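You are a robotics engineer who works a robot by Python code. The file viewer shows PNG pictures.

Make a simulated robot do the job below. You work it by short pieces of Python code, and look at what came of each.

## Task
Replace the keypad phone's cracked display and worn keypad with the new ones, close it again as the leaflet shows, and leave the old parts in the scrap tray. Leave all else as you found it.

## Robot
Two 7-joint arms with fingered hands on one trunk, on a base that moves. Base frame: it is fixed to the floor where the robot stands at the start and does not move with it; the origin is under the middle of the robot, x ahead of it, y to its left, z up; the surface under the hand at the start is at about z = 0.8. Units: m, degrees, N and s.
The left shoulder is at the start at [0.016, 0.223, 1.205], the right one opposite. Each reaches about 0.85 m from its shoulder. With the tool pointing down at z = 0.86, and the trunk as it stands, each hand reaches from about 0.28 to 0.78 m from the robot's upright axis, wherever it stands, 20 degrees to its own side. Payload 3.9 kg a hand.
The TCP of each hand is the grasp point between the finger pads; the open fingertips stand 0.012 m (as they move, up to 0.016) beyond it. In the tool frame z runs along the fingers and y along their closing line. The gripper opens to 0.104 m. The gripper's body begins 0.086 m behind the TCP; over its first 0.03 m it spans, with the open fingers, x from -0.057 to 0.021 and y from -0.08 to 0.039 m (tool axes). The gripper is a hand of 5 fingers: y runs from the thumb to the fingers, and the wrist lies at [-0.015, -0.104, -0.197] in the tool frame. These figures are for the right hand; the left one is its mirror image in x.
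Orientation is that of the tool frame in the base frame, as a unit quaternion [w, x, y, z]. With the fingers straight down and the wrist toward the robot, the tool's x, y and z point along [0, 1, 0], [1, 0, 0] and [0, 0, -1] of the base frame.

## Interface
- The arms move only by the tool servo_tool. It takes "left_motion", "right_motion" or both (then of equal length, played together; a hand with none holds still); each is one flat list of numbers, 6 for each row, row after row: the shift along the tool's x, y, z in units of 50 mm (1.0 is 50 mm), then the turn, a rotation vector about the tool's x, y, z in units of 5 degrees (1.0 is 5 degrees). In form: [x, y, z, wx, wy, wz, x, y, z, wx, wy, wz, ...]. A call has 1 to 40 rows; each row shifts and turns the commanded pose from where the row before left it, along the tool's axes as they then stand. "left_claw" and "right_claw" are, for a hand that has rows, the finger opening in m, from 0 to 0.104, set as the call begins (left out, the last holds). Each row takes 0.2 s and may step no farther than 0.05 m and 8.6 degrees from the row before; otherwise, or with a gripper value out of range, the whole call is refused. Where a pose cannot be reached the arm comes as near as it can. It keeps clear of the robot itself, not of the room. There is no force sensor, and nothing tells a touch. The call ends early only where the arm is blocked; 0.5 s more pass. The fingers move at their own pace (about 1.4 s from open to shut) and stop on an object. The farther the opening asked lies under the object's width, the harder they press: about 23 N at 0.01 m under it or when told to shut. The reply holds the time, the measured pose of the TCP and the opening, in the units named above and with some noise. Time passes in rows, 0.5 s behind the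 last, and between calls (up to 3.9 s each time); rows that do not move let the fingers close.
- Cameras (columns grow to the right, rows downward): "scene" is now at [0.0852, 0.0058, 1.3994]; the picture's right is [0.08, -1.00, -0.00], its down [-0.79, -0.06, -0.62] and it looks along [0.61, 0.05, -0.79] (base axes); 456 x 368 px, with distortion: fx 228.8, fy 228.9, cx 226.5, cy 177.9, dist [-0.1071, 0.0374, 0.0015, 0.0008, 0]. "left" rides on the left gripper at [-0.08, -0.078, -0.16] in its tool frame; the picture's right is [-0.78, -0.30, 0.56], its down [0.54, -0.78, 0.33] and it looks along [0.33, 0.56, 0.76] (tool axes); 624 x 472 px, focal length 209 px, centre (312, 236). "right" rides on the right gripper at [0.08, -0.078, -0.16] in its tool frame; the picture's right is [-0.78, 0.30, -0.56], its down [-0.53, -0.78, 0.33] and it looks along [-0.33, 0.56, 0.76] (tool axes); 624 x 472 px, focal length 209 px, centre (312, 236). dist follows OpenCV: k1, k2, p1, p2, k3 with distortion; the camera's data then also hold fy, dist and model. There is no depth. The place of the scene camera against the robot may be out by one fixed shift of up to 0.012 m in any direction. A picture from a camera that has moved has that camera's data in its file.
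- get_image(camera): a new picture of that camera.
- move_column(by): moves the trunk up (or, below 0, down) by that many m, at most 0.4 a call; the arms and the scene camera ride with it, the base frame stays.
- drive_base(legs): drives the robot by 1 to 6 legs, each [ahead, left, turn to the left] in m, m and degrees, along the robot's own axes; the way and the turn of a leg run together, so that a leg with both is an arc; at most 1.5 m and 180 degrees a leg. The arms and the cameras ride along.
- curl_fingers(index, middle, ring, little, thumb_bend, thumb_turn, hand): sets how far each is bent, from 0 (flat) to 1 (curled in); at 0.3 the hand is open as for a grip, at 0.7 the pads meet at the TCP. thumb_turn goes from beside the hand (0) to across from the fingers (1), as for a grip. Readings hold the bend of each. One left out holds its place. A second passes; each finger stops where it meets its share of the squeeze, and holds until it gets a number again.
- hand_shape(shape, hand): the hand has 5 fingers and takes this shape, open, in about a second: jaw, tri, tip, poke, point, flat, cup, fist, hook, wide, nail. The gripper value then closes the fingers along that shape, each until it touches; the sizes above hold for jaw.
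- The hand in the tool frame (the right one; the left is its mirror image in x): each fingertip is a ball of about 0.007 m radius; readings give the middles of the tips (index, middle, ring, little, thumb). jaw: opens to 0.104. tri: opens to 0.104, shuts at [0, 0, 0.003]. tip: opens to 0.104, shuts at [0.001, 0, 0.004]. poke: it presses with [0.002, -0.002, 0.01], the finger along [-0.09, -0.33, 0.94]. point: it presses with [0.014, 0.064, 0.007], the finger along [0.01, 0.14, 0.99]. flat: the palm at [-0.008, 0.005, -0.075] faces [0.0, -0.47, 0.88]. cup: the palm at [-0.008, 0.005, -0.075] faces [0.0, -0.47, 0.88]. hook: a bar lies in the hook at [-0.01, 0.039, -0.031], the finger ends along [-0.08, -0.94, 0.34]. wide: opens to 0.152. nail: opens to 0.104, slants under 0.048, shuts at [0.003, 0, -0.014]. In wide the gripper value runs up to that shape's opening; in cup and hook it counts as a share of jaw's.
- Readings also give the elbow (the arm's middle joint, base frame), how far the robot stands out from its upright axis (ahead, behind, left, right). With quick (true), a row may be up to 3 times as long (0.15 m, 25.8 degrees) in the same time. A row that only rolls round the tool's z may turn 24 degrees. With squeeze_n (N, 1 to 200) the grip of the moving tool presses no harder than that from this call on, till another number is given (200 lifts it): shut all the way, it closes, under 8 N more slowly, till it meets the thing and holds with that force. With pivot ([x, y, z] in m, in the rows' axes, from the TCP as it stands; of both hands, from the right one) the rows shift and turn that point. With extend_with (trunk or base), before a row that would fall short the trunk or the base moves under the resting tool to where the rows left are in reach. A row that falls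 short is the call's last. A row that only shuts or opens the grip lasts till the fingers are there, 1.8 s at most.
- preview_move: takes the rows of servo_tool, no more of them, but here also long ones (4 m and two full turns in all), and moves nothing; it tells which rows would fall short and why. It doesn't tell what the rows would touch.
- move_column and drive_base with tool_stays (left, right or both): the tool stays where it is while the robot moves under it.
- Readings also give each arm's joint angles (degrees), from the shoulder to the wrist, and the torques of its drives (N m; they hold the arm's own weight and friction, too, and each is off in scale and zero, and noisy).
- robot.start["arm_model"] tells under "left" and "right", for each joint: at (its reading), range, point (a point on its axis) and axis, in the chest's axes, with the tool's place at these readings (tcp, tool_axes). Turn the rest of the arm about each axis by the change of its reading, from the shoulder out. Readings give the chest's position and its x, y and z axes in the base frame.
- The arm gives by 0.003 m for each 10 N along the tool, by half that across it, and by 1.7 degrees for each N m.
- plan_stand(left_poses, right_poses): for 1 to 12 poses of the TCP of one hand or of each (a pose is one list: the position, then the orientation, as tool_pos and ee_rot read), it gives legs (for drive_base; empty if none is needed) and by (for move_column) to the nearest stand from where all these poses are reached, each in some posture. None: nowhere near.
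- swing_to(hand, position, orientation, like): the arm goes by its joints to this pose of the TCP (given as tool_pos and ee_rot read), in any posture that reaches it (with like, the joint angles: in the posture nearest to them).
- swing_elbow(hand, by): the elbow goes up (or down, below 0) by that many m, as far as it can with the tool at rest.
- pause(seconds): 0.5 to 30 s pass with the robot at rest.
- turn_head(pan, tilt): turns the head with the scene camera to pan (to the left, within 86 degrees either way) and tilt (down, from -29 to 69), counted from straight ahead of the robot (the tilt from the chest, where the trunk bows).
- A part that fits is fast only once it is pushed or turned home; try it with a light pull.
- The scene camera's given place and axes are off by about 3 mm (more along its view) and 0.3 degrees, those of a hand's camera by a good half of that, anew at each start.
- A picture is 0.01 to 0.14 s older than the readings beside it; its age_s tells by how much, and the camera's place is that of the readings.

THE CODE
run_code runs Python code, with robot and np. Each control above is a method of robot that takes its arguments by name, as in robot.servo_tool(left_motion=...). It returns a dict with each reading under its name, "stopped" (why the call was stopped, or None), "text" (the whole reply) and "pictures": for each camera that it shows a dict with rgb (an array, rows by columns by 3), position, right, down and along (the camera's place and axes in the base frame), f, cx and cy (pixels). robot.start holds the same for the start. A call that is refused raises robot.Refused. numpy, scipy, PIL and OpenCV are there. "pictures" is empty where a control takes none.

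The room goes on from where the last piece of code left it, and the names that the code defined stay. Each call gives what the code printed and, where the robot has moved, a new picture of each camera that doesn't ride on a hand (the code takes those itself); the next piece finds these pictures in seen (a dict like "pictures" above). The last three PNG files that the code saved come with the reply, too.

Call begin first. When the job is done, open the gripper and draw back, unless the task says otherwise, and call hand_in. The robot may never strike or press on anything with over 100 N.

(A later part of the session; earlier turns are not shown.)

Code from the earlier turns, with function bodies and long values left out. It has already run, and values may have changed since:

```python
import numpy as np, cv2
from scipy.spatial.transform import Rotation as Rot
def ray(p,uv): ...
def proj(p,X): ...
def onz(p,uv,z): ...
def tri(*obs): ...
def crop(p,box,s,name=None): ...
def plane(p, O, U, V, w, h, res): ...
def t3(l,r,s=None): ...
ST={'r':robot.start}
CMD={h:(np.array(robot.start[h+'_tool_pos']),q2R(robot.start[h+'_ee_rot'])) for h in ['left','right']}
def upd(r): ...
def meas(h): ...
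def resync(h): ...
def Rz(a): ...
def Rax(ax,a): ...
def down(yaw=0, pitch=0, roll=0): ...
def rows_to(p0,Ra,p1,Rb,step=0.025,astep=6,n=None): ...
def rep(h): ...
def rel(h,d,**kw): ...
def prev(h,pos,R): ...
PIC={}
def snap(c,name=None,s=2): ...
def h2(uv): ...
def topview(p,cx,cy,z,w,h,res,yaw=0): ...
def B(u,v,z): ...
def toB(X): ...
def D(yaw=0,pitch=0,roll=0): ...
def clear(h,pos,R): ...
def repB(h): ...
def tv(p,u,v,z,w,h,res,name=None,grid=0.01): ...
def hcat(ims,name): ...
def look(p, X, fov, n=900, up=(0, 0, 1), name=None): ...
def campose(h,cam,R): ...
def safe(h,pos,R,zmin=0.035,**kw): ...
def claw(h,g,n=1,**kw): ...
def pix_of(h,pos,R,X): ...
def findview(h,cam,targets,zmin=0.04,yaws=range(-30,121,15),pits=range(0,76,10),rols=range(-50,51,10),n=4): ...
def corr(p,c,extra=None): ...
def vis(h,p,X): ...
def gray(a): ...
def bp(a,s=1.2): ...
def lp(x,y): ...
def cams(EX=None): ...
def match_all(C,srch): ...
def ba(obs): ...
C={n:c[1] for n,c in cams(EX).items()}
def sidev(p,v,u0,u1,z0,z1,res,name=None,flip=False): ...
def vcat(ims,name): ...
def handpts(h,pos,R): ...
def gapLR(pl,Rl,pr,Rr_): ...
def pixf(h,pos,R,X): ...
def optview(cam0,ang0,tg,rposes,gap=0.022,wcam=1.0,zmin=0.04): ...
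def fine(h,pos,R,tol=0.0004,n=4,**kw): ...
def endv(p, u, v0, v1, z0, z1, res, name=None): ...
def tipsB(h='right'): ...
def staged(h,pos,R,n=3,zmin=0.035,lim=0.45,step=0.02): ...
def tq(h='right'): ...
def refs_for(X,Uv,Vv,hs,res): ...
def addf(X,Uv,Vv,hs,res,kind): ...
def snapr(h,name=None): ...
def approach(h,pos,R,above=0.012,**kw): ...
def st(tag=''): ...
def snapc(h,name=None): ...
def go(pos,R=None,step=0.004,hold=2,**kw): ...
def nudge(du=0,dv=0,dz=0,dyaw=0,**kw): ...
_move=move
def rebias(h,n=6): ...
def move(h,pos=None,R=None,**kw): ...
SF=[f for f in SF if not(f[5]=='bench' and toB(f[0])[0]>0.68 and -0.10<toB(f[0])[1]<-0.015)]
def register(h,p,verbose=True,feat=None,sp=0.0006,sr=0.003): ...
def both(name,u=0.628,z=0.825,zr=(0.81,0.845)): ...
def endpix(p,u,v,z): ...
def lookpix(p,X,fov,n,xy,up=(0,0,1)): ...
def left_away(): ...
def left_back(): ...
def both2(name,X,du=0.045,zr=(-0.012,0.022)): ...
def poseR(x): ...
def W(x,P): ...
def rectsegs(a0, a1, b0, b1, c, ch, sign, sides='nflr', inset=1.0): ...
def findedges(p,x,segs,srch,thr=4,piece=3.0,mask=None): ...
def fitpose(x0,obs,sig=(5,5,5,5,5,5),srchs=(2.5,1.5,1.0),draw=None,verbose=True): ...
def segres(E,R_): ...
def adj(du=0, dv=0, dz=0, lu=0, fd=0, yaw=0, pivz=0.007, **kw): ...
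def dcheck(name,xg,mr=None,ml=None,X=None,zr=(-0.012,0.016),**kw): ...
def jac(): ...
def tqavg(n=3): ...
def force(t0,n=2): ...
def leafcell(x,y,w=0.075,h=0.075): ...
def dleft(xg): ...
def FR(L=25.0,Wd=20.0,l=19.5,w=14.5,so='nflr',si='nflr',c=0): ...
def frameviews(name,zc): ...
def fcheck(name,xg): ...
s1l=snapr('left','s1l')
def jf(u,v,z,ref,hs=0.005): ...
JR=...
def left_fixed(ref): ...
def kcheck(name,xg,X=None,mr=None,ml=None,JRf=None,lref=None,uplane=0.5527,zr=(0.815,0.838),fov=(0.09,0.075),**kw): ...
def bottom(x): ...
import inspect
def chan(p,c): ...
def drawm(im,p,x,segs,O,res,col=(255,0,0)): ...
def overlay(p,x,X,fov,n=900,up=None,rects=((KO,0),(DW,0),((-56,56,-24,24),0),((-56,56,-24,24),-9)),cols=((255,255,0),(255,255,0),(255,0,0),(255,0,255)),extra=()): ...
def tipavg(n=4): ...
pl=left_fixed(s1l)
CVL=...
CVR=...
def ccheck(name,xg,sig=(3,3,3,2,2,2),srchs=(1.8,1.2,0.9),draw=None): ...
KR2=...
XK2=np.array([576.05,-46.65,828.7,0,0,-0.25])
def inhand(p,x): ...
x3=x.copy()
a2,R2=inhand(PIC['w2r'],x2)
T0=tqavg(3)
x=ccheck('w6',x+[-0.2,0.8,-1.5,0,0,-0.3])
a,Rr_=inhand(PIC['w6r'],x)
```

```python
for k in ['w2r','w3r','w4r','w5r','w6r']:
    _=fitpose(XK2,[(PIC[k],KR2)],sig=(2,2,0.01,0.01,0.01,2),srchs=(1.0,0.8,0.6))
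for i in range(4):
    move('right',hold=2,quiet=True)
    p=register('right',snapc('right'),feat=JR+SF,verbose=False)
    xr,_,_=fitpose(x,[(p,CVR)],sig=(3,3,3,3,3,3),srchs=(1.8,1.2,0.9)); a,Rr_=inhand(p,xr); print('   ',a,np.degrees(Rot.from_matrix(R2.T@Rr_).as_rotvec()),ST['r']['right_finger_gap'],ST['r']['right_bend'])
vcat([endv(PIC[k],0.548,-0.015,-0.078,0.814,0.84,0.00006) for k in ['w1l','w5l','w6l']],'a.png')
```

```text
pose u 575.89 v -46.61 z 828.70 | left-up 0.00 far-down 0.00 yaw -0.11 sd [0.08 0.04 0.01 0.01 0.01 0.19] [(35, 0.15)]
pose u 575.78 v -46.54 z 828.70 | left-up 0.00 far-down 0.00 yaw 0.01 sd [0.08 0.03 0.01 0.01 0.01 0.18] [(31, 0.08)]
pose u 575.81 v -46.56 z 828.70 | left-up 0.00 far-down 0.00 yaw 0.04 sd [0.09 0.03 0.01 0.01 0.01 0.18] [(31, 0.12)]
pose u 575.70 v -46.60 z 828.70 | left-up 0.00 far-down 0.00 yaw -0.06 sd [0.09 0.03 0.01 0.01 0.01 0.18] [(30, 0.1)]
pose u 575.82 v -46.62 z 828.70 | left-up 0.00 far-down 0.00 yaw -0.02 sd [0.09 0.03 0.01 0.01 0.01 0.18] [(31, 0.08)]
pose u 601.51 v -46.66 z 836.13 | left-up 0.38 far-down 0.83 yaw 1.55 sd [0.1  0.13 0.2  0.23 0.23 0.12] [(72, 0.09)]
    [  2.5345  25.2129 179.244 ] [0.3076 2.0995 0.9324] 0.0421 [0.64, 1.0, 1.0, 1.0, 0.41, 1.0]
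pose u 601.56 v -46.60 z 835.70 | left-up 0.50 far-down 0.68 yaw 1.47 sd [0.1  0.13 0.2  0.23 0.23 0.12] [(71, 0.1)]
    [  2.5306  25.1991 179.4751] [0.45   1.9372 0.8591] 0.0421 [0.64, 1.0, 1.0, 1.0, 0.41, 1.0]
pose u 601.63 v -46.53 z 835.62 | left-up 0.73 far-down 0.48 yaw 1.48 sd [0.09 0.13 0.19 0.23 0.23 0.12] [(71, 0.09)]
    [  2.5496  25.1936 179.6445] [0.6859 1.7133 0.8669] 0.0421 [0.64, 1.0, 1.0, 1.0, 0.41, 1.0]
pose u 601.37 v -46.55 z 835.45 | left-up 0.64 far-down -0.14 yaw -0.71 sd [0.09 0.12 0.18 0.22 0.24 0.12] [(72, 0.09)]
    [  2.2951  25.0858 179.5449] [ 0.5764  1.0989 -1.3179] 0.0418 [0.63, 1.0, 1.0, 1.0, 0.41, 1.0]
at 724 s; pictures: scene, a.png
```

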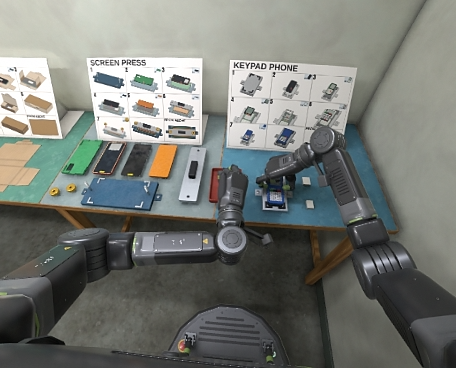

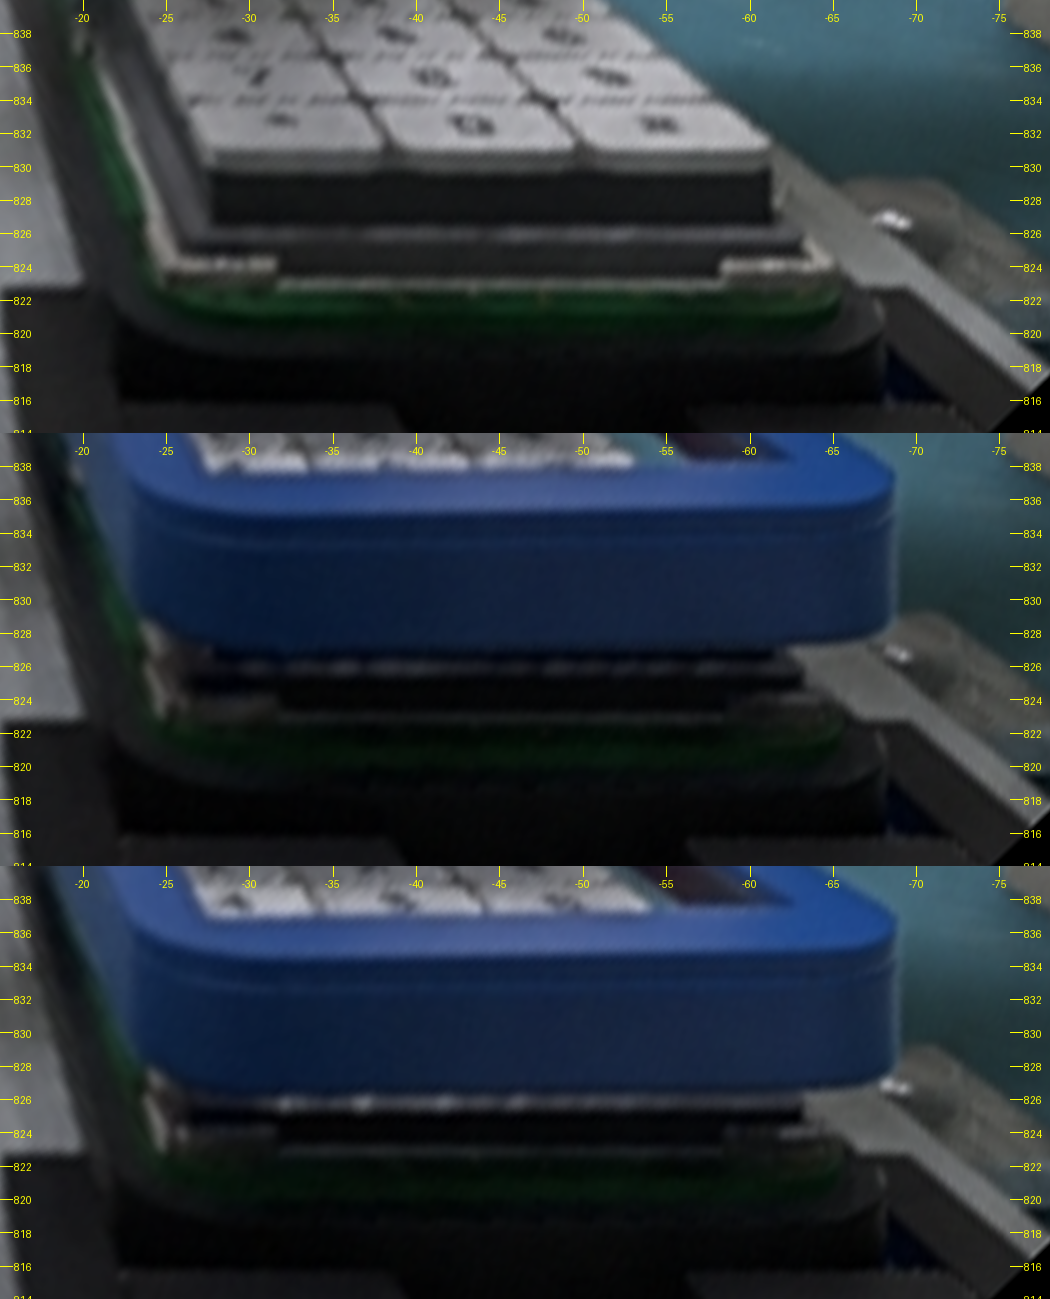

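```python
XCS=np.array([601.85,-46.6,828.25,0,0,-0.15])
def quickfit(xg,name=None):
    pr=register('right',snapc('right'),feat=JR+SF,verbose=False)
    pl=left_fixed(s1l)
    if name: PIC[name+'r']=pr; PIC[name+'l']=pl
    xr,_,_=fitpose(xg,[(pr,CVR)],sig=(3,3,3,3,3,3),srchs=(2.0,1.2,0.9),verbose=False)
    x,E,R_=fitpose(xr,[(pr,CVR),(pl,CVL[:2])],sig=(3,3,3,2,2,2),srchs=(1.2,0.9,0.7))
    print('   near',np.round((toB(W(x,np.array([-56,0,-9])))-toB(W(XCS,np.array([-56,0,-9]))))*1000,2),'far',np.round((toB(W(x,np.array([56,0,-9])))-toB(W(XCS,np.array([56,0,-9]))))*1000,2))
    return x
x=quickfit(xr,'w7')
if abs(x[5]+0.15)<0.8 and abs(x[1]+46.6)<0.5:
    nudge(0.2,0,-2.5,step=0.0025,hold=1); print(force(T0,1))
    x=quickfit(x-[0,0,2.5,0,0,0],'w8')
    vcat([look(PIC['w8l'],B(0.58,-0.0466,0.829),(0.1,0.06),n=1000),look(PIC['w8r'],B(0.58,-0.0466,0.829),(0.1,0.085),n=1000,up=B(1,0,0))],'a.png')
```

```text
reg left {'leaf': (1, 0.03), 'dot': (8, 0.17)} shift mm [ 0.1  0.1 -0.1] rot [0.01 0.01 0.  ]
pose u 601.60 v -46.31 z 835.08 | left-up 0.47 far-down -0.30 yaw -0.92 sd [0.04 0.05 0.07 0.13 0.07 0.09] [(72, 0.1), (22, 0.16)]
   near [-0.19  1.12  6.54] far [-0.21 -0.39  7.12]
cmd [604.9 -45.4 817.5] read-cmd [-0.6  0.7  0.2] gap 0.0418 tq [19.45  0.46  4.23  6.65  0.88  0.39 -0.02]
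[0.1 0.2 0.1]
reg left {'leaf': (1, 0.04), 'dot': (6, 0.2)} shift mm [ 0.3  0.  -0. ] rot [ 0.    0.   -0.01]
pose u 601.33 v -45.84 z 832.78 | left-up 1.16 far-down -0.79 yaw -0.88 sd [0.04 0.06 0.09 0.13 0.1  0.1 ] [(71, 0.12), (15, 0.26)]
   near [-0.38  1.66  3.76] far [-0.4   0.22  5.31]
at 725 s; pictures: scene, a.png
```

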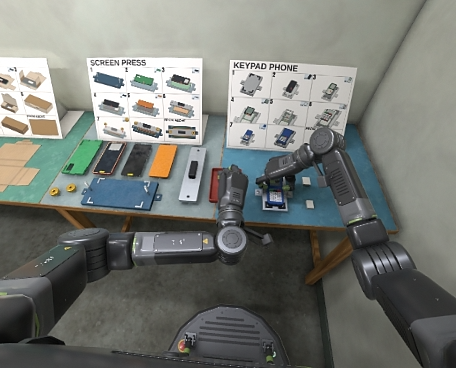

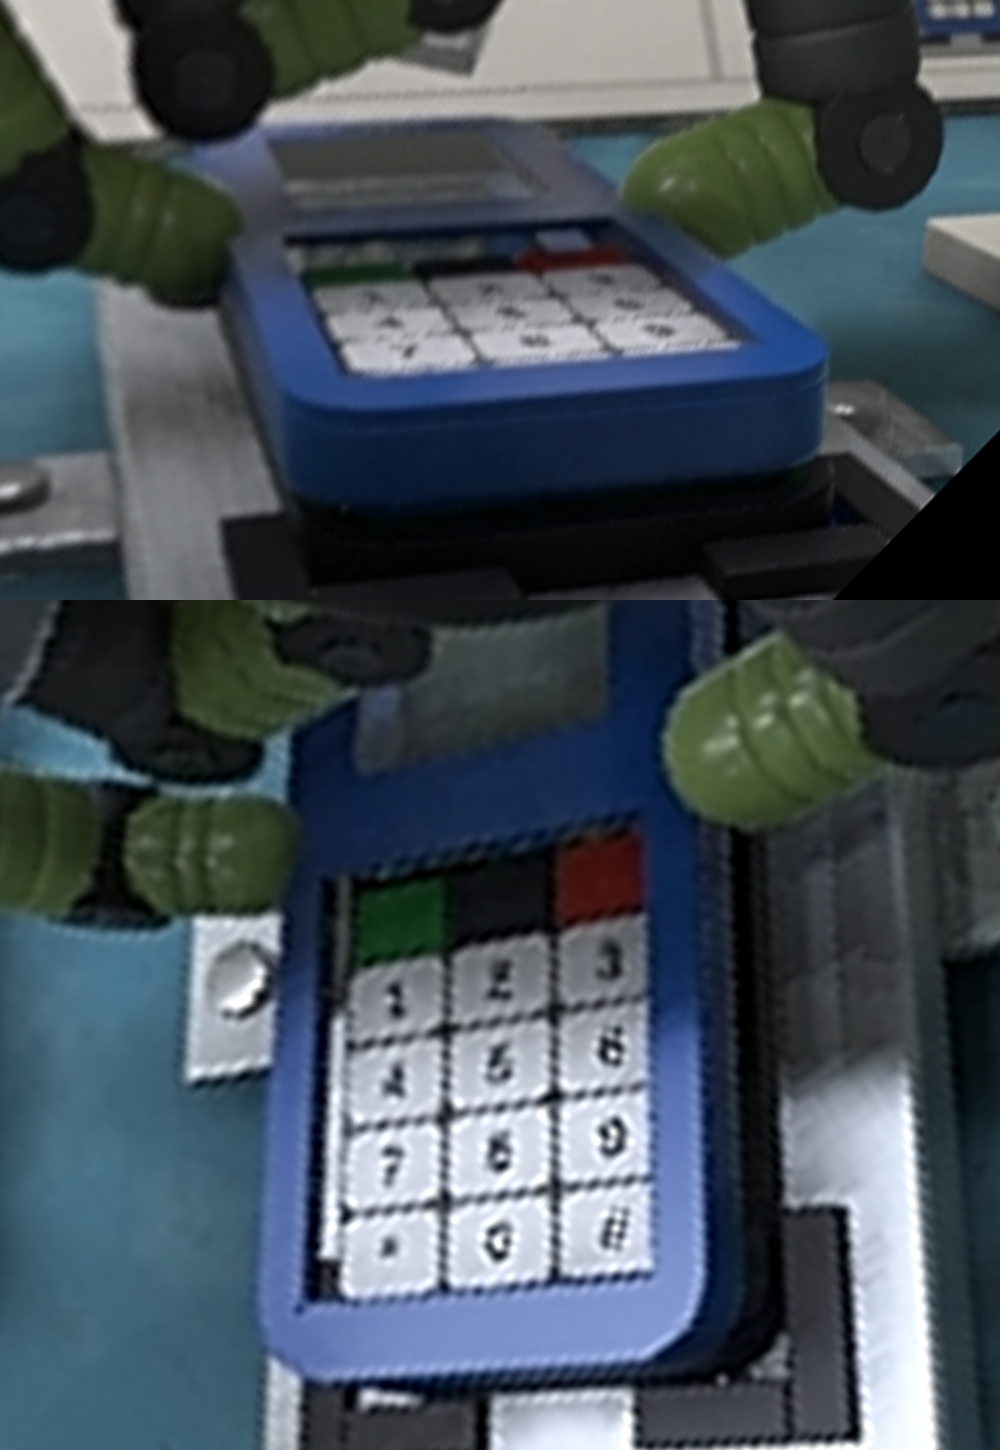

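```python
nudge(0.4,-0.8,0,hold=1)
x=quickfit(x+[0.3,-0.6,0,0,0,0],'w9')
nudge(0,0,-1.5,hold=1); print(force(T0,1))
x=quickfit(x-[0,0,1.5,0,0,0],'w10')
def show(n): vcat([look(PIC[n+'l'],B(0.58,-0.0466,0.829),(0.1,0.06),n=1000),look(PIC[n+'r'],B(0.58,-0.0466,0.829),(0.1,0.085),n=1000,up=B(1,0,0))],'a.png')
show('w10')
```

```text
cmd [605.3 -46.2 817.5] read-cmd [ 0.8  1.7 -0.2] gap 0.0421 tq [19.76  0.04  3.97  7.39  0.9   0.35  0.02]
reg left {'leaf': (1, 0.05), 'dot': (6, 0.09)} shift mm [ 0.3  0.  -0.1] rot [-0.01 -0.   -0.  ]
pose u 602.43 v -46.34 z 832.47 | left-up 1.11 far-down -0.69 yaw -0.66 sd [0.03 0.05 0.07 0.15 0.13 0.08] [(68, 0.09), (12, 0.09)]
   near [0.7  0.93 3.54] far [ 0.68 -0.06  4.9 ]
cmd [605.3 -46.2 816. ] read-cmd [ 0.9 -0.7  0.8] gap 0.0421 tq [20.38  0.16  3.93  6.32  0.94  0.42 -0.03]
[ 0.  -0.1  0.1]
reg left {'leaf': (1, 0.05), 'dot': (6, 0.09)} shift mm [ 0.3 -0.  -0.2] rot [-0.01 -0.   -0.  ]
pose u 602.29 v -46.58 z 831.37 | left-up 0.36 far-down -0.27 yaw -0.67 sd [0.04 0.05 0.07 0.13 0.08 0.08] [(67, 0.1), (22, 0.2)]
   near [0.48 0.59 2.85] far [ 0.47 -0.43  3.39]
at 726 s; pictures: scene, a.png
```

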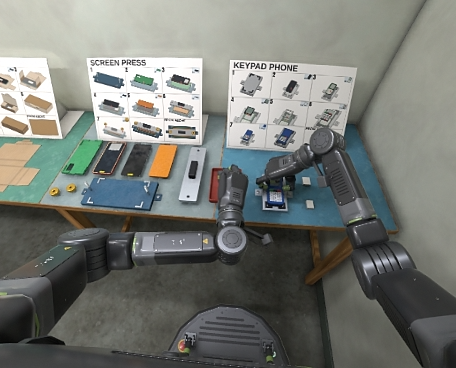

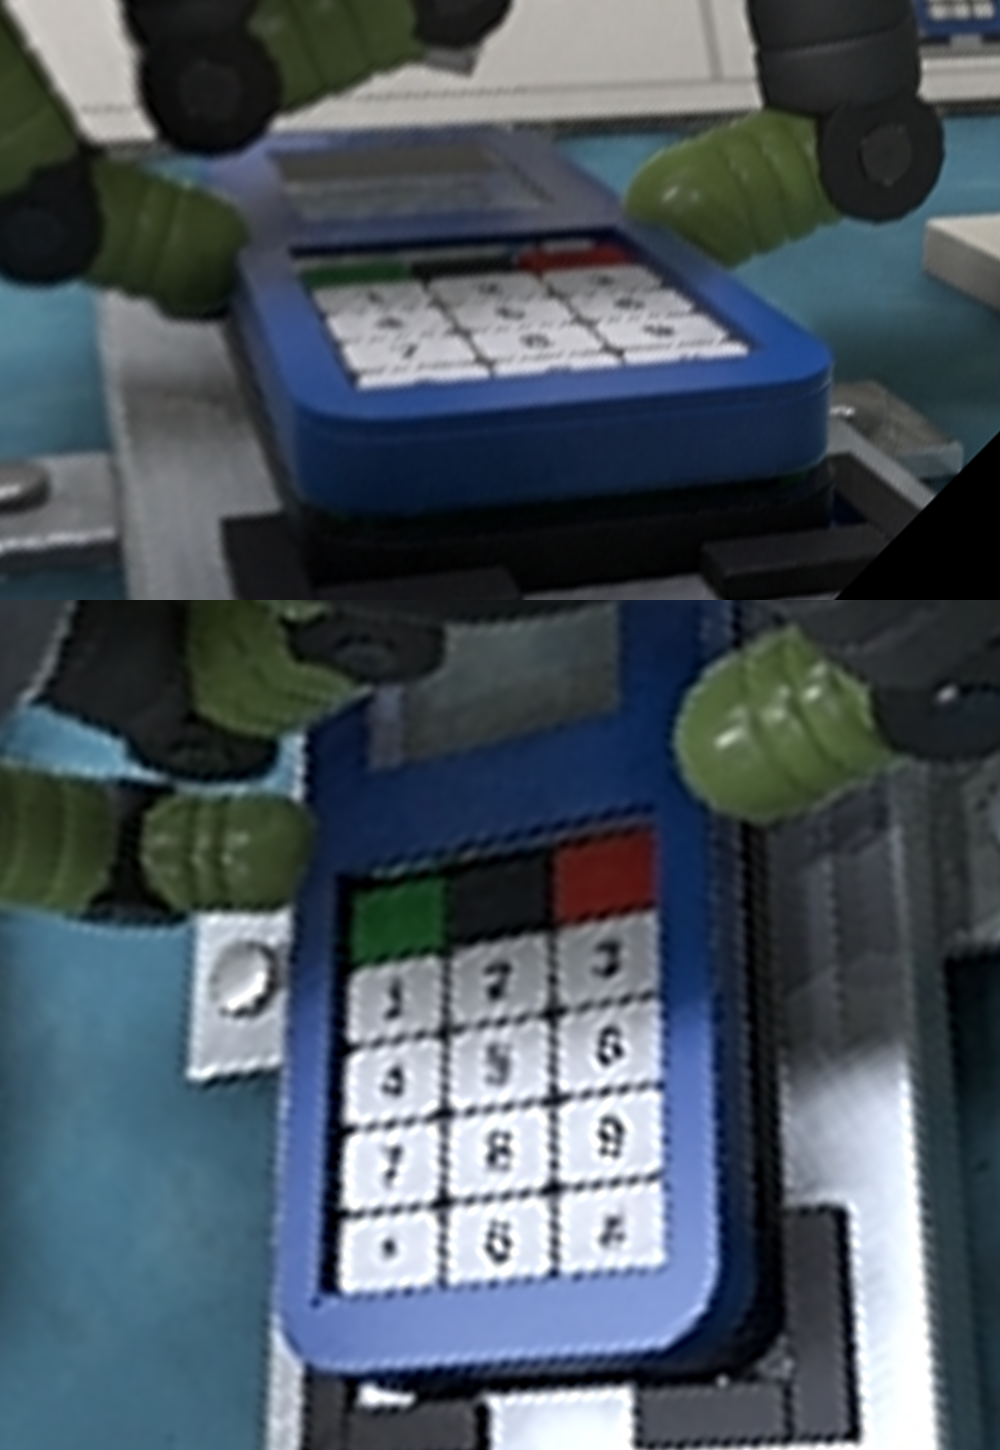

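```python
for i in range(4):
    nudge(-0.15 if i<2 else 0,0,-1.0,hold=1); f=force(T0,1); print(f)
    x=quickfit(x-[0,0,0.6,0,0,0],'w11')
    if f[2]>3.5: break
show('w11')
```

```text
cmd [605.2 -46.2 815. ] read-cmd [ 1.   1.4 -0.2] gap 0.0421 tq [20.19 -0.06  4.04  6.9   0.72  0.47  0.01]
[-0.4  0.4  0.4]
reg left {'leaf': (1, 0.03), 'dot': (6, 0.1)} shift mm [ 0.3  0.  -0.2] rot [-0.01 -0.01  0.  ]
pose u 602.29 v -46.70 z 830.12 | left-up 0.41 far-down 0.71 yaw -0.40 sd [0.04 0.05 0.07 0.13 0.08 0.09] [(71, 0.17), (22, 0.1)]
   near [0.34 0.21 2.57] far [ 0.33 -0.28  1.18]
cmd [605.  -46.2 814. ] read-cmd [ 0.5 -0.1 -0.4] gap 0.0421 tq [19.43  0.46  4.05  6.19  0.64  0.48 -0.1 ]
[-0.7  0.4  1.6]
reg left {'leaf': (1, 0.05), 'dot': (6, 0.12)} shift mm [ 0.3  0.  -0.1] rot [-0.01 -0.01 -0.  ]
pose u 602.24 v -46.71 z 829.49 | left-up -0.26 far-down 1.07 yaw -0.26 sd [0.04 0.05 0.07 0.11 0.08 0.09] [(70, 0.11), (22, 0.12)]
   near [ 0.24 -0.05  2.29] far [ 0.22 -0.26  0.19]
cmd [605.  -46.2 813. ] read-cmd [0.2 0.2 0.7] gap 0.0421 tq [18.63  0.95  3.93  5.84  0.57  0.4  -0.08]
[-0.4  0.5  2.4]
reg left {'leaf': (1, 0.05), 'dot': (6, 0.11)} shift mm [ 0.3  0.1 -0.1] rot [-0.01 -0.01 -0.01]
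pose u 602.22 v -46.80 z 829.03 | left-up -0.04 far-down 0.56 yaw -0.36 sd [0.04 0.05 0.07 0.13 0.07 0.09] [(72, 0.1), (22, 0.1)]
   near [ 0.29 -0.    1.33] far [ 0.28 -0.4   0.24]
cmd [605.  -46.2 812. ] read-cmd [1.1 0.7 1.2] gap 0.0422 tq [18.92  0.35  3.96  6.46  0.27  1.07 -0.11]
[-3.5 -0.3  4. ]
reg left {'leaf': (1, 0.11), 'dot': (6, 0.1)} shift mm [ 0. -0.  0.] rot [-0.   -0.01 -0.01]
pose u 601.84 v -46.42 z 828.46 | left-up 0.06 far-down 0.60 yaw -0.26 sd [0.05 0.05 0.08 0.12 0.08 0.1 ] [(72, 0.11), (21, 0.1)]
   near [-0.1   0.3   0.79] far [-0.11  0.09 -0.38]
at 728 s; pictures: scene, a.png
```

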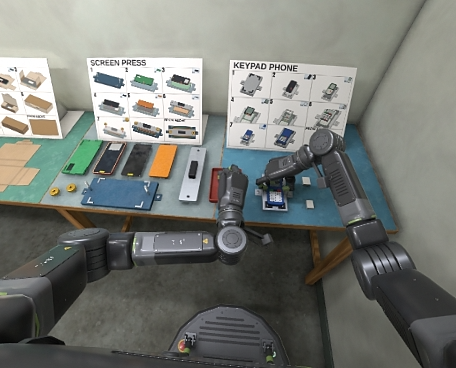

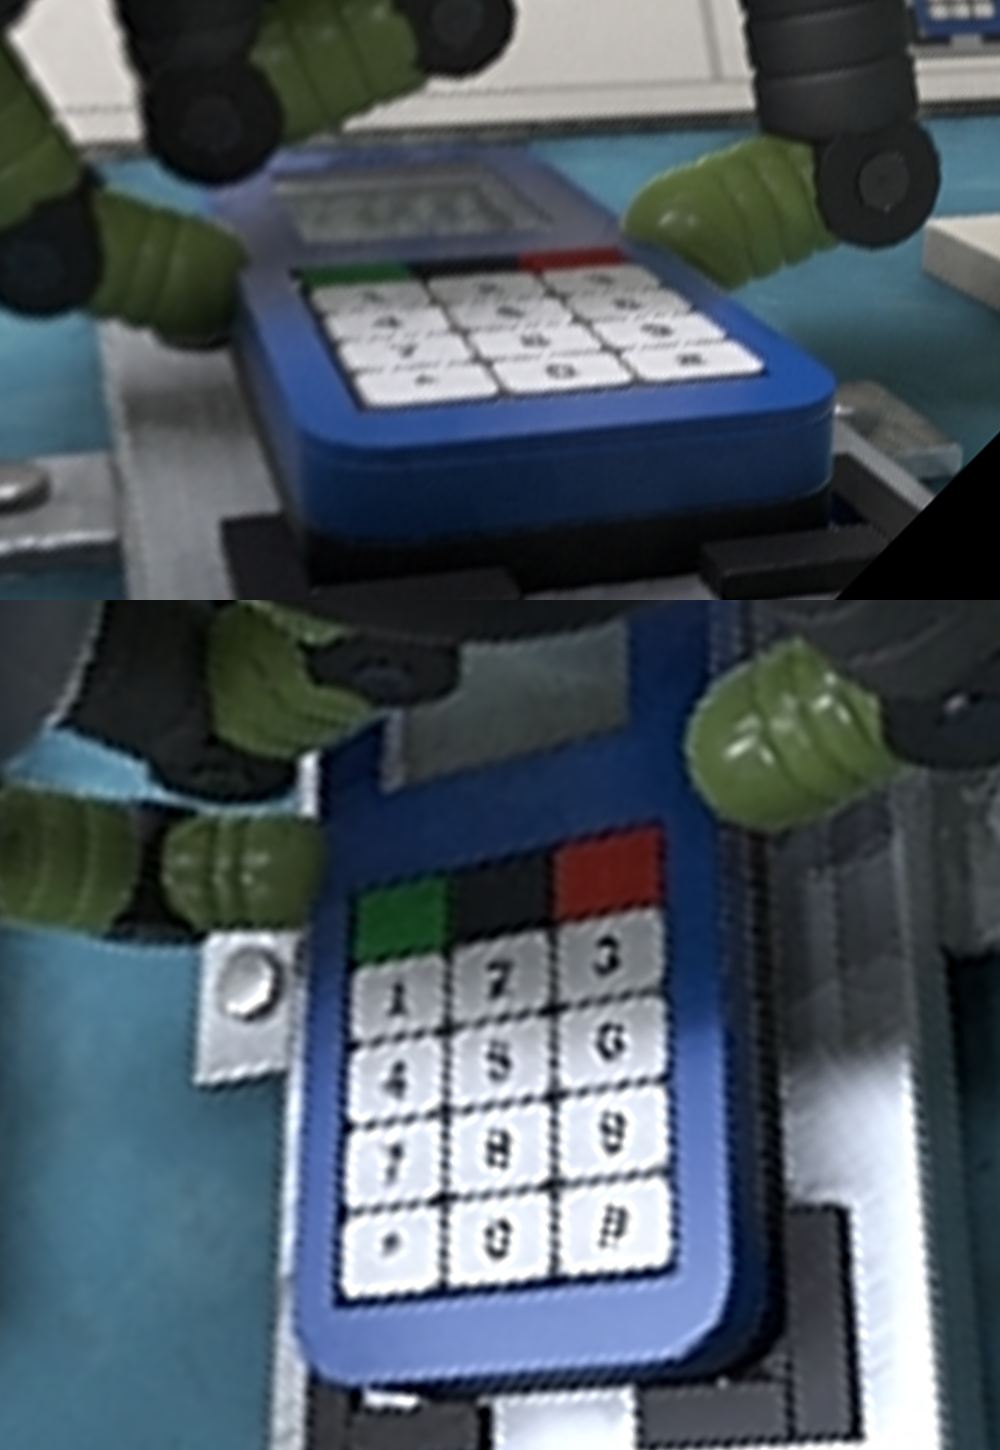

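```python
nudge(0,0,-1.0,hold=1); print(force(T0,2))
x=quickfit(x,'w12')
nudge(0,0,0.8,hold=1)
claw('right',0.054,6); print(ST['r']['right_finger_gap'],force(T0,1))
x=quickfit(x,'w13')
nudge(0,0,25,step=0.006)
x=quickfit(x,'w14')
show('w14')
```

```text
cmd [605.  -46.2 811. ] read-cmd [1.2 0.7 1.9] gap 0.0422 tq [18.2   0.6   3.49  5.21  0.19  0.97 -0.19]
[-3.2 -0.5  5.7]
reg left {'leaf': (1, 0.15), 'dot': (6, 0.14)} shift mm [ 0. -0. -0.] rot [-0.01 -0.01 -0.01]
pose u 601.68 v -46.48 z 828.72 | left-up 0.24 far-down 0.38 yaw -0.23 sd [0.04 0.05 0.08 0.11 0.08 0.09] [(72, 0.1), (22, 0.1)]
   near [-0.23  0.23  0.84] far [-0.23  0.08  0.1 ]
cmd [605.  -46.2 811.8] read-cmd [1.2 0.7 1.2] gap 0.0422 tq [19.18  0.55  3.95  6.07  0.26  0.97 -0.16]
0.0541 [ 0.8 -1.   3.8]
reg left {'leaf': (1, 0.05), 'dot': (6, 0.11)} shift mm [ 0.4 -0.1 -0.1] rot [-0.01 -0.01 -0.01]
pose u 601.60 v -46.45 z 828.66 | left-up 0.05 far-down 0.49 yaw -0.15 sd [0.05 0.06 0.08 0.12 0.08 0.1 ] [(71, 0.11), (22, 0.12)]
   near [-0.33  0.16  0.89] far [-0.33  0.16 -0.07]
cmd [605.  -46.2 836.8] read-cmd [ 0.6  2.  -0.4] gap 0.0545 tq [19.22  0.24  4.5   6.86  0.84  0.51 -0.05]
reg left {'leaf': (2, 0.1), 'dot': (7, 0.13)} shift mm [ 0.4  0.  -0.2] rot [-0.01 -0.01 -0.01]
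pose u 602.30 v -45.82 z 827.45 | left-up 0.83 far-down 0.44 yaw -0.11 sd [0.1  0.14 0.25 0.29 0.29 0.13] [(72, 0.1)]
   near [ 0.38  0.86 -0.37] far [ 0.38  0.95 -1.23]
at 733 s; pictures: scene, a.png
```

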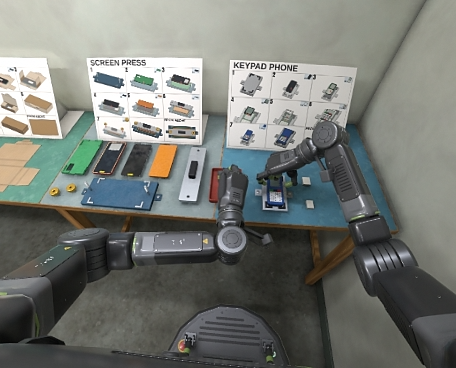

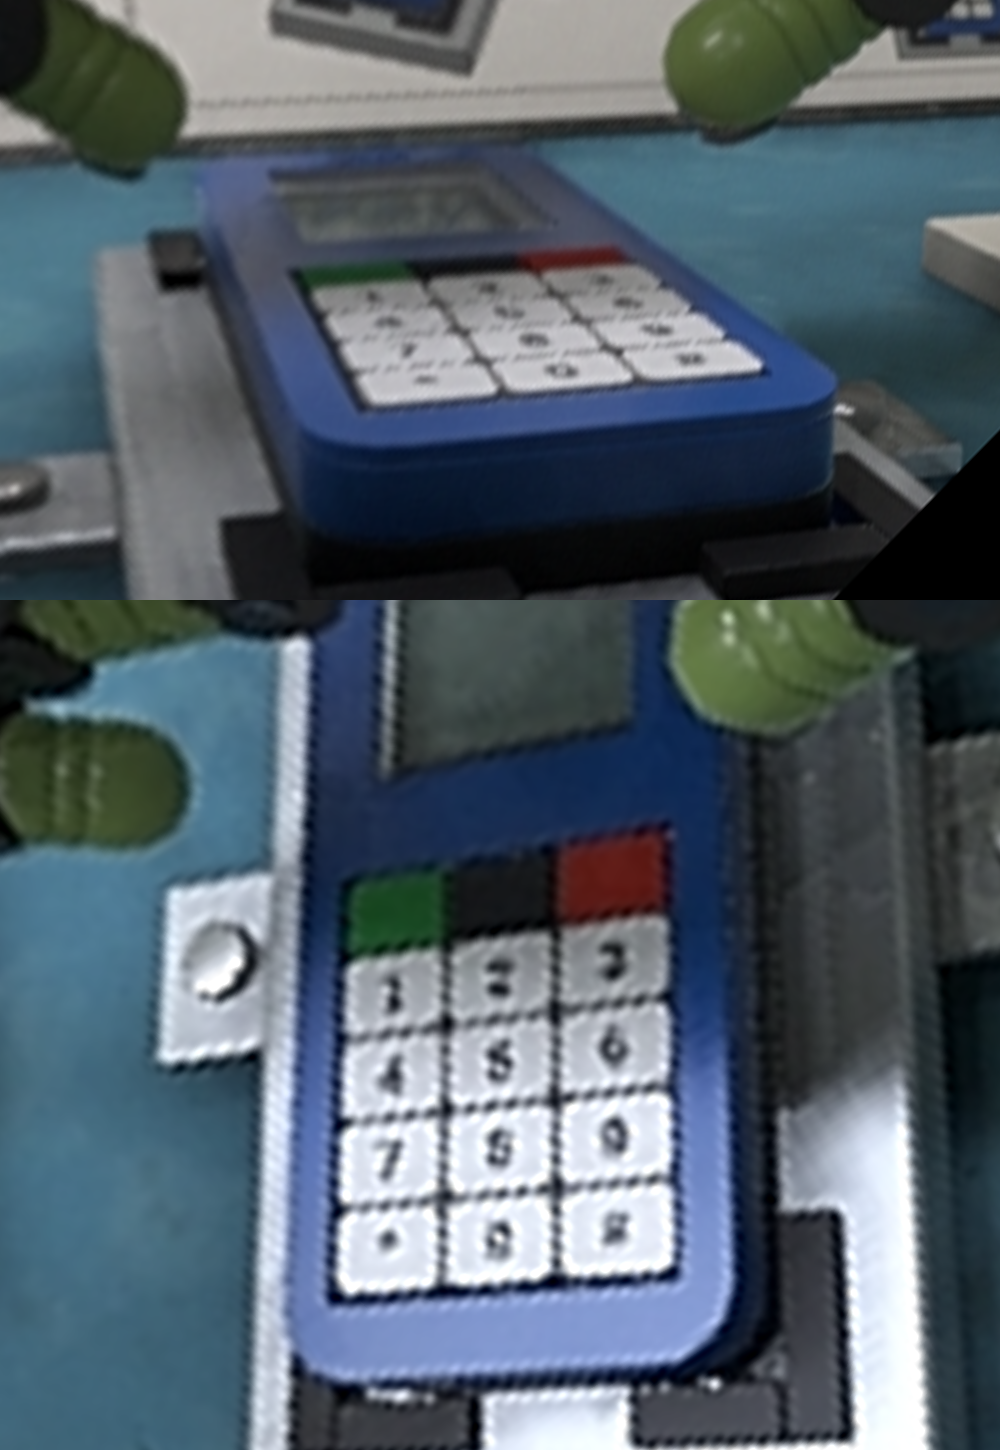

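```python
for k in ['d0','d1','d1r','d2','d3','w14l']:
    print(k,toB(PIC[k]['position']))
for k in C: print(k,toB(C[k]['position']))
vcat([endv(PIC[k],0.546,-0.015,-0.078,0.812,0.836,0.00006) for k in ['d0','d1','w14l']],'a.png')
```

```text
d0 [ 0.4201 -0.0011  0.8731]
d1 [ 0.4201 -0.0012  0.8731]
d1r [ 0.5203 -0.1302  0.987 ]
d2 [ 0.4202 -0.0009  0.8731]
d3 [ 0.4191 -0.0009  0.8719]
w14l [ 0.4235 -0.0046  0.8778]
b1 [ 0.5776 -0.0506  1.0326]
b2 [ 0.4975 -0.0841  0.9116]
b3 [ 0.5782 -0.1207  1.0484]
b4 [ 0.5159 -0.1015  1.0585]
b5 [ 0.5255 -0.127   1.048 ]
b6 [ 0.5353 -0.1523  0.8702]
b7 [ 0.5684 -0.1735  1.0413]
b8 [ 0.6104 -0.2318  1.0339]
b9 [ 0.5445 -0.2109  1.071 ]
c1 [0.5098 0.0903 1.1221]
c2 [0.5183 0.0181 1.0422]
c3 [0.5257 0.0463 1.0424]
c4 [0.5338 0.0597 0.9063]
c5 [0.5336 0.0592 0.8859]
c6 [ 0.5701 -0.0048  1.0483]
c7 [0.5106 0.1295 1.092 ]
at 733 s; pictures: a.png
```

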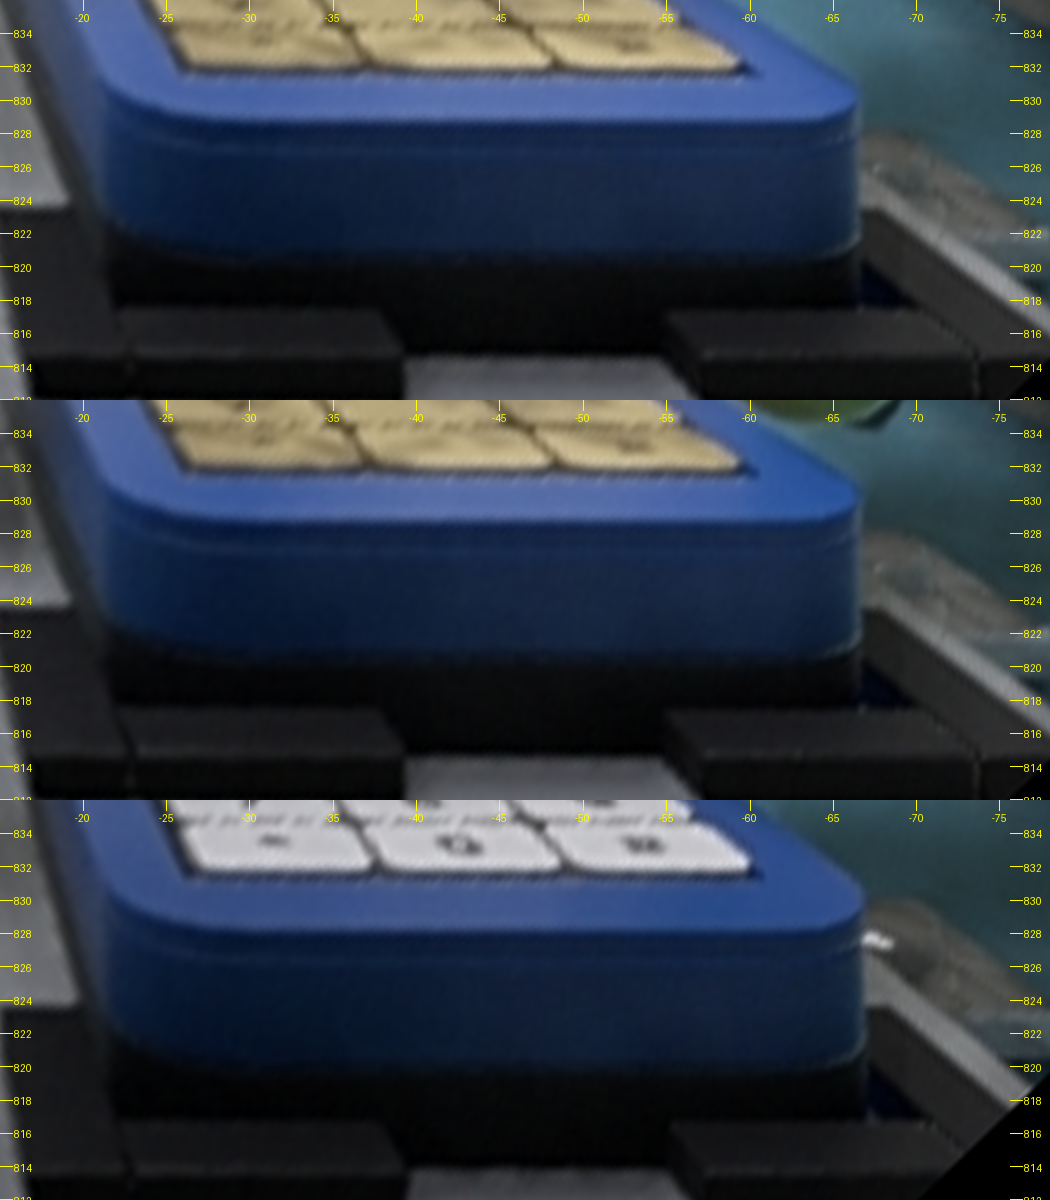

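```python
go(B(0.6043,-0.0464,0.862),D(89.8),step=0.008)
upd(robot.hand_shape(shape='tip',hand='right'))
claw('right',0.0,6,squeeze_n=15); print(ST['r']['right_finger_gap'],tipavg(3))
print('gapLR',gapLR(CMD['left'][0],CMD['left'][1],B(0.6043,-0.0464,0.835),D(89.8)),gapLR(CMD['left'][0],CMD['left'][1],B(0.653,-0.0464,0.835),D(89.8)),gapLR(CMD['left'][0],CMD['left'][1],B(0.653,-0.0464,0.85),D(89.8)))
go(B(0.605,-0.0464,0.845),step=0.006)
T0=tqavg(3)
for z in [0.841,0.839,0.837,0.835,0.8335,0.832,0.8305]:
    go(B(0.605,-0.0464,z),hold=1); f=force(T0,1); print('  F',f)
    if f[2]>18: break
pl=left_fixed(s1l); PIC['x1l']=pl; PIC['x1r']=snapc('right'); show('x1')
```

```text
cmd [604.3 -46.4 862. ] read-cmd [1.  1.  0.7] gap 0.0545 tq [20.8   0.7   4.36  5.81  0.88  0.41 -0.1 ]
0.0199 [[0.7, 7.3, 3.9], [-0.2, -3.6, 2.6]]
gapLR 0.03607106949102307 0.06030839400961904 0.05385900309889188
cmd [605.  -46.4 845. ] read-cmd [ 1.   1.2 -0.2] gap 0.0 tq [20.19 -0.17  4.41  7.21  0.86  0.42  0.01]
cmd [605.  -46.4 841. ] read-cmd [1.1 0.7 1.8] gap 0.0 tq [19.72  0.19  3.96  6.27  0.86  0.55 -0.01]
  F [-0.4 -0.7  1.4]
cmd [605.  -46.4 839. ] read-cmd [0.6 0.8 3. ] gap 0.0 tq [18.25 -0.18  3.32  5.2   0.62  0.31 -0.12]
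  F [ 0.1 -0.9  4.7]
cmd [605.  -46.4 837. ] read-cmd [0.6 0.9 4.9] gap 0.0 tq [16.71  0.54  2.75  4.13  0.18  0.27 -0.12]
  F [-0.3 -0.6  8.2]
cmd [605.  -46.4 835. ] read-cmd [0.6 1.1 6.8] gap 0.0 tq [14.74  0.56  2.03  3.18 -0.23  0.17 -0.17]
  F [-0.4 -0.7 12.3]
clock: 749.3
left_tool_pos: [0.5985, 0.0043, 0.8781]
left_ee_rot: [0.172, 0.714, 0.52, 0.437]
left_finger_gap: 0.0026
left_shape: tri
left_bend: [0.68, 0.67, 0.95, 0.96, 0.69, 1.0]
left_fingertips: [[-0.009, 0.0091, 0.004], [0.0087, 0.0102, 0.0046], [0.0257, -0.0069, -0.0562], [0.0374, -0.008, -0.06 ...  -90.0]
trunk travel left (down, up): [-0.319, 0.073]
robot x, y, heading: [0.1084, 0.0508, -8.9]
stands out: [0.57, 0.356, 0.364, 0.357]
chest position: [0.0824, 0.0534, 1.2049]
chest axes: [[0.9874, -0.1569, -0.0203], [0.1569, 0.9876, 0.0002], [0.0201, -0.0034, 0.9998]]
head pan, tilt: [4.7, 50.8]
Traceback (most recent call last):
  File "code140", line 8, in <module>
    go(B(0.605,-0.0464,z),hold=1); f=force(T0,1); print('  F',f)
    ~~^^^^^^^^^^^^^^^^^^^^^^^^^^^
  File "code39", line 17, in go
    move('right',pos,R,step=step,hold=hold,quiet=True,**kw)
    ~~~~^^^^^^^^^^^^^^^^^^^^^^^^^^^^^^^^^^^^^^^^^^^^^^^^^^^
  File "code49", line 6, in move
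    print(r['text'][:300],'...',r['text'][-300:]); raise RuntimeError('pose not reached: %.1f mm'%(e*1000))
                                                   ^^^^^^^^^^^^^^^^^^^^^^^^^^^^^^^^^^^^^^^^^^^^^^^^^^^^^^^^
RuntimeError: pose not reached: 8.3 mm
at 749 s; pictures: scene
```

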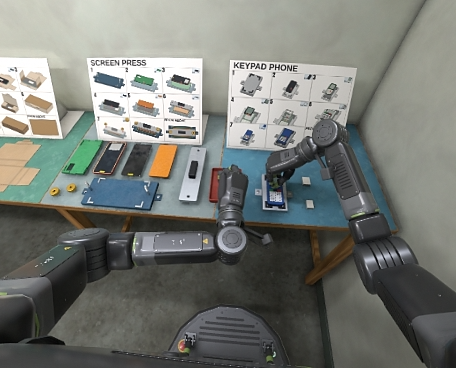

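```python
print('CMD',toB(CMD['right'][0]),'meas',toB(meas('right')[0]),ST['r']['stopped'],np.array(tq()))
pl=left_fixed(s1l); PIC['x1l']=pl; PIC['x1r']=snapc('right'); show('x1')
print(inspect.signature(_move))
_move('right',CMD['right'][0]+B(0,0,0.014),step=0.004,hold=1)
print('CMD',toB(CMD['right'][0]),'meas',toB(meas('right')[0]))
PIC['x2l']=left_fixed(s1l)
vcat([endv(PIC[k],0.546,-0.015,-0.078,0.812,0.836,0.00006) for k in ['w14l','x1l','x2l']],'b.png')
```

```text
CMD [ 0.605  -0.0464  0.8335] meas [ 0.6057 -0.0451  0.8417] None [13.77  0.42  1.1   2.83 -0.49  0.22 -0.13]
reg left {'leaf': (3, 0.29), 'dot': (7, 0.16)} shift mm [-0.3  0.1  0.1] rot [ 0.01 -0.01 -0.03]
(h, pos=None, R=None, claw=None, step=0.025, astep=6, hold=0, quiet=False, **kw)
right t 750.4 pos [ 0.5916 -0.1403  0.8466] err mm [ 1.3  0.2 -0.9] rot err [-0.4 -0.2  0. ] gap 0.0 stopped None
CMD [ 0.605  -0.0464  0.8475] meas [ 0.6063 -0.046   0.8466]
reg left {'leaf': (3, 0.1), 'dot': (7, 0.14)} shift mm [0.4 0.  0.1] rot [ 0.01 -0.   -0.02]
at 750 s; pictures: scene, a.png, b.png
```

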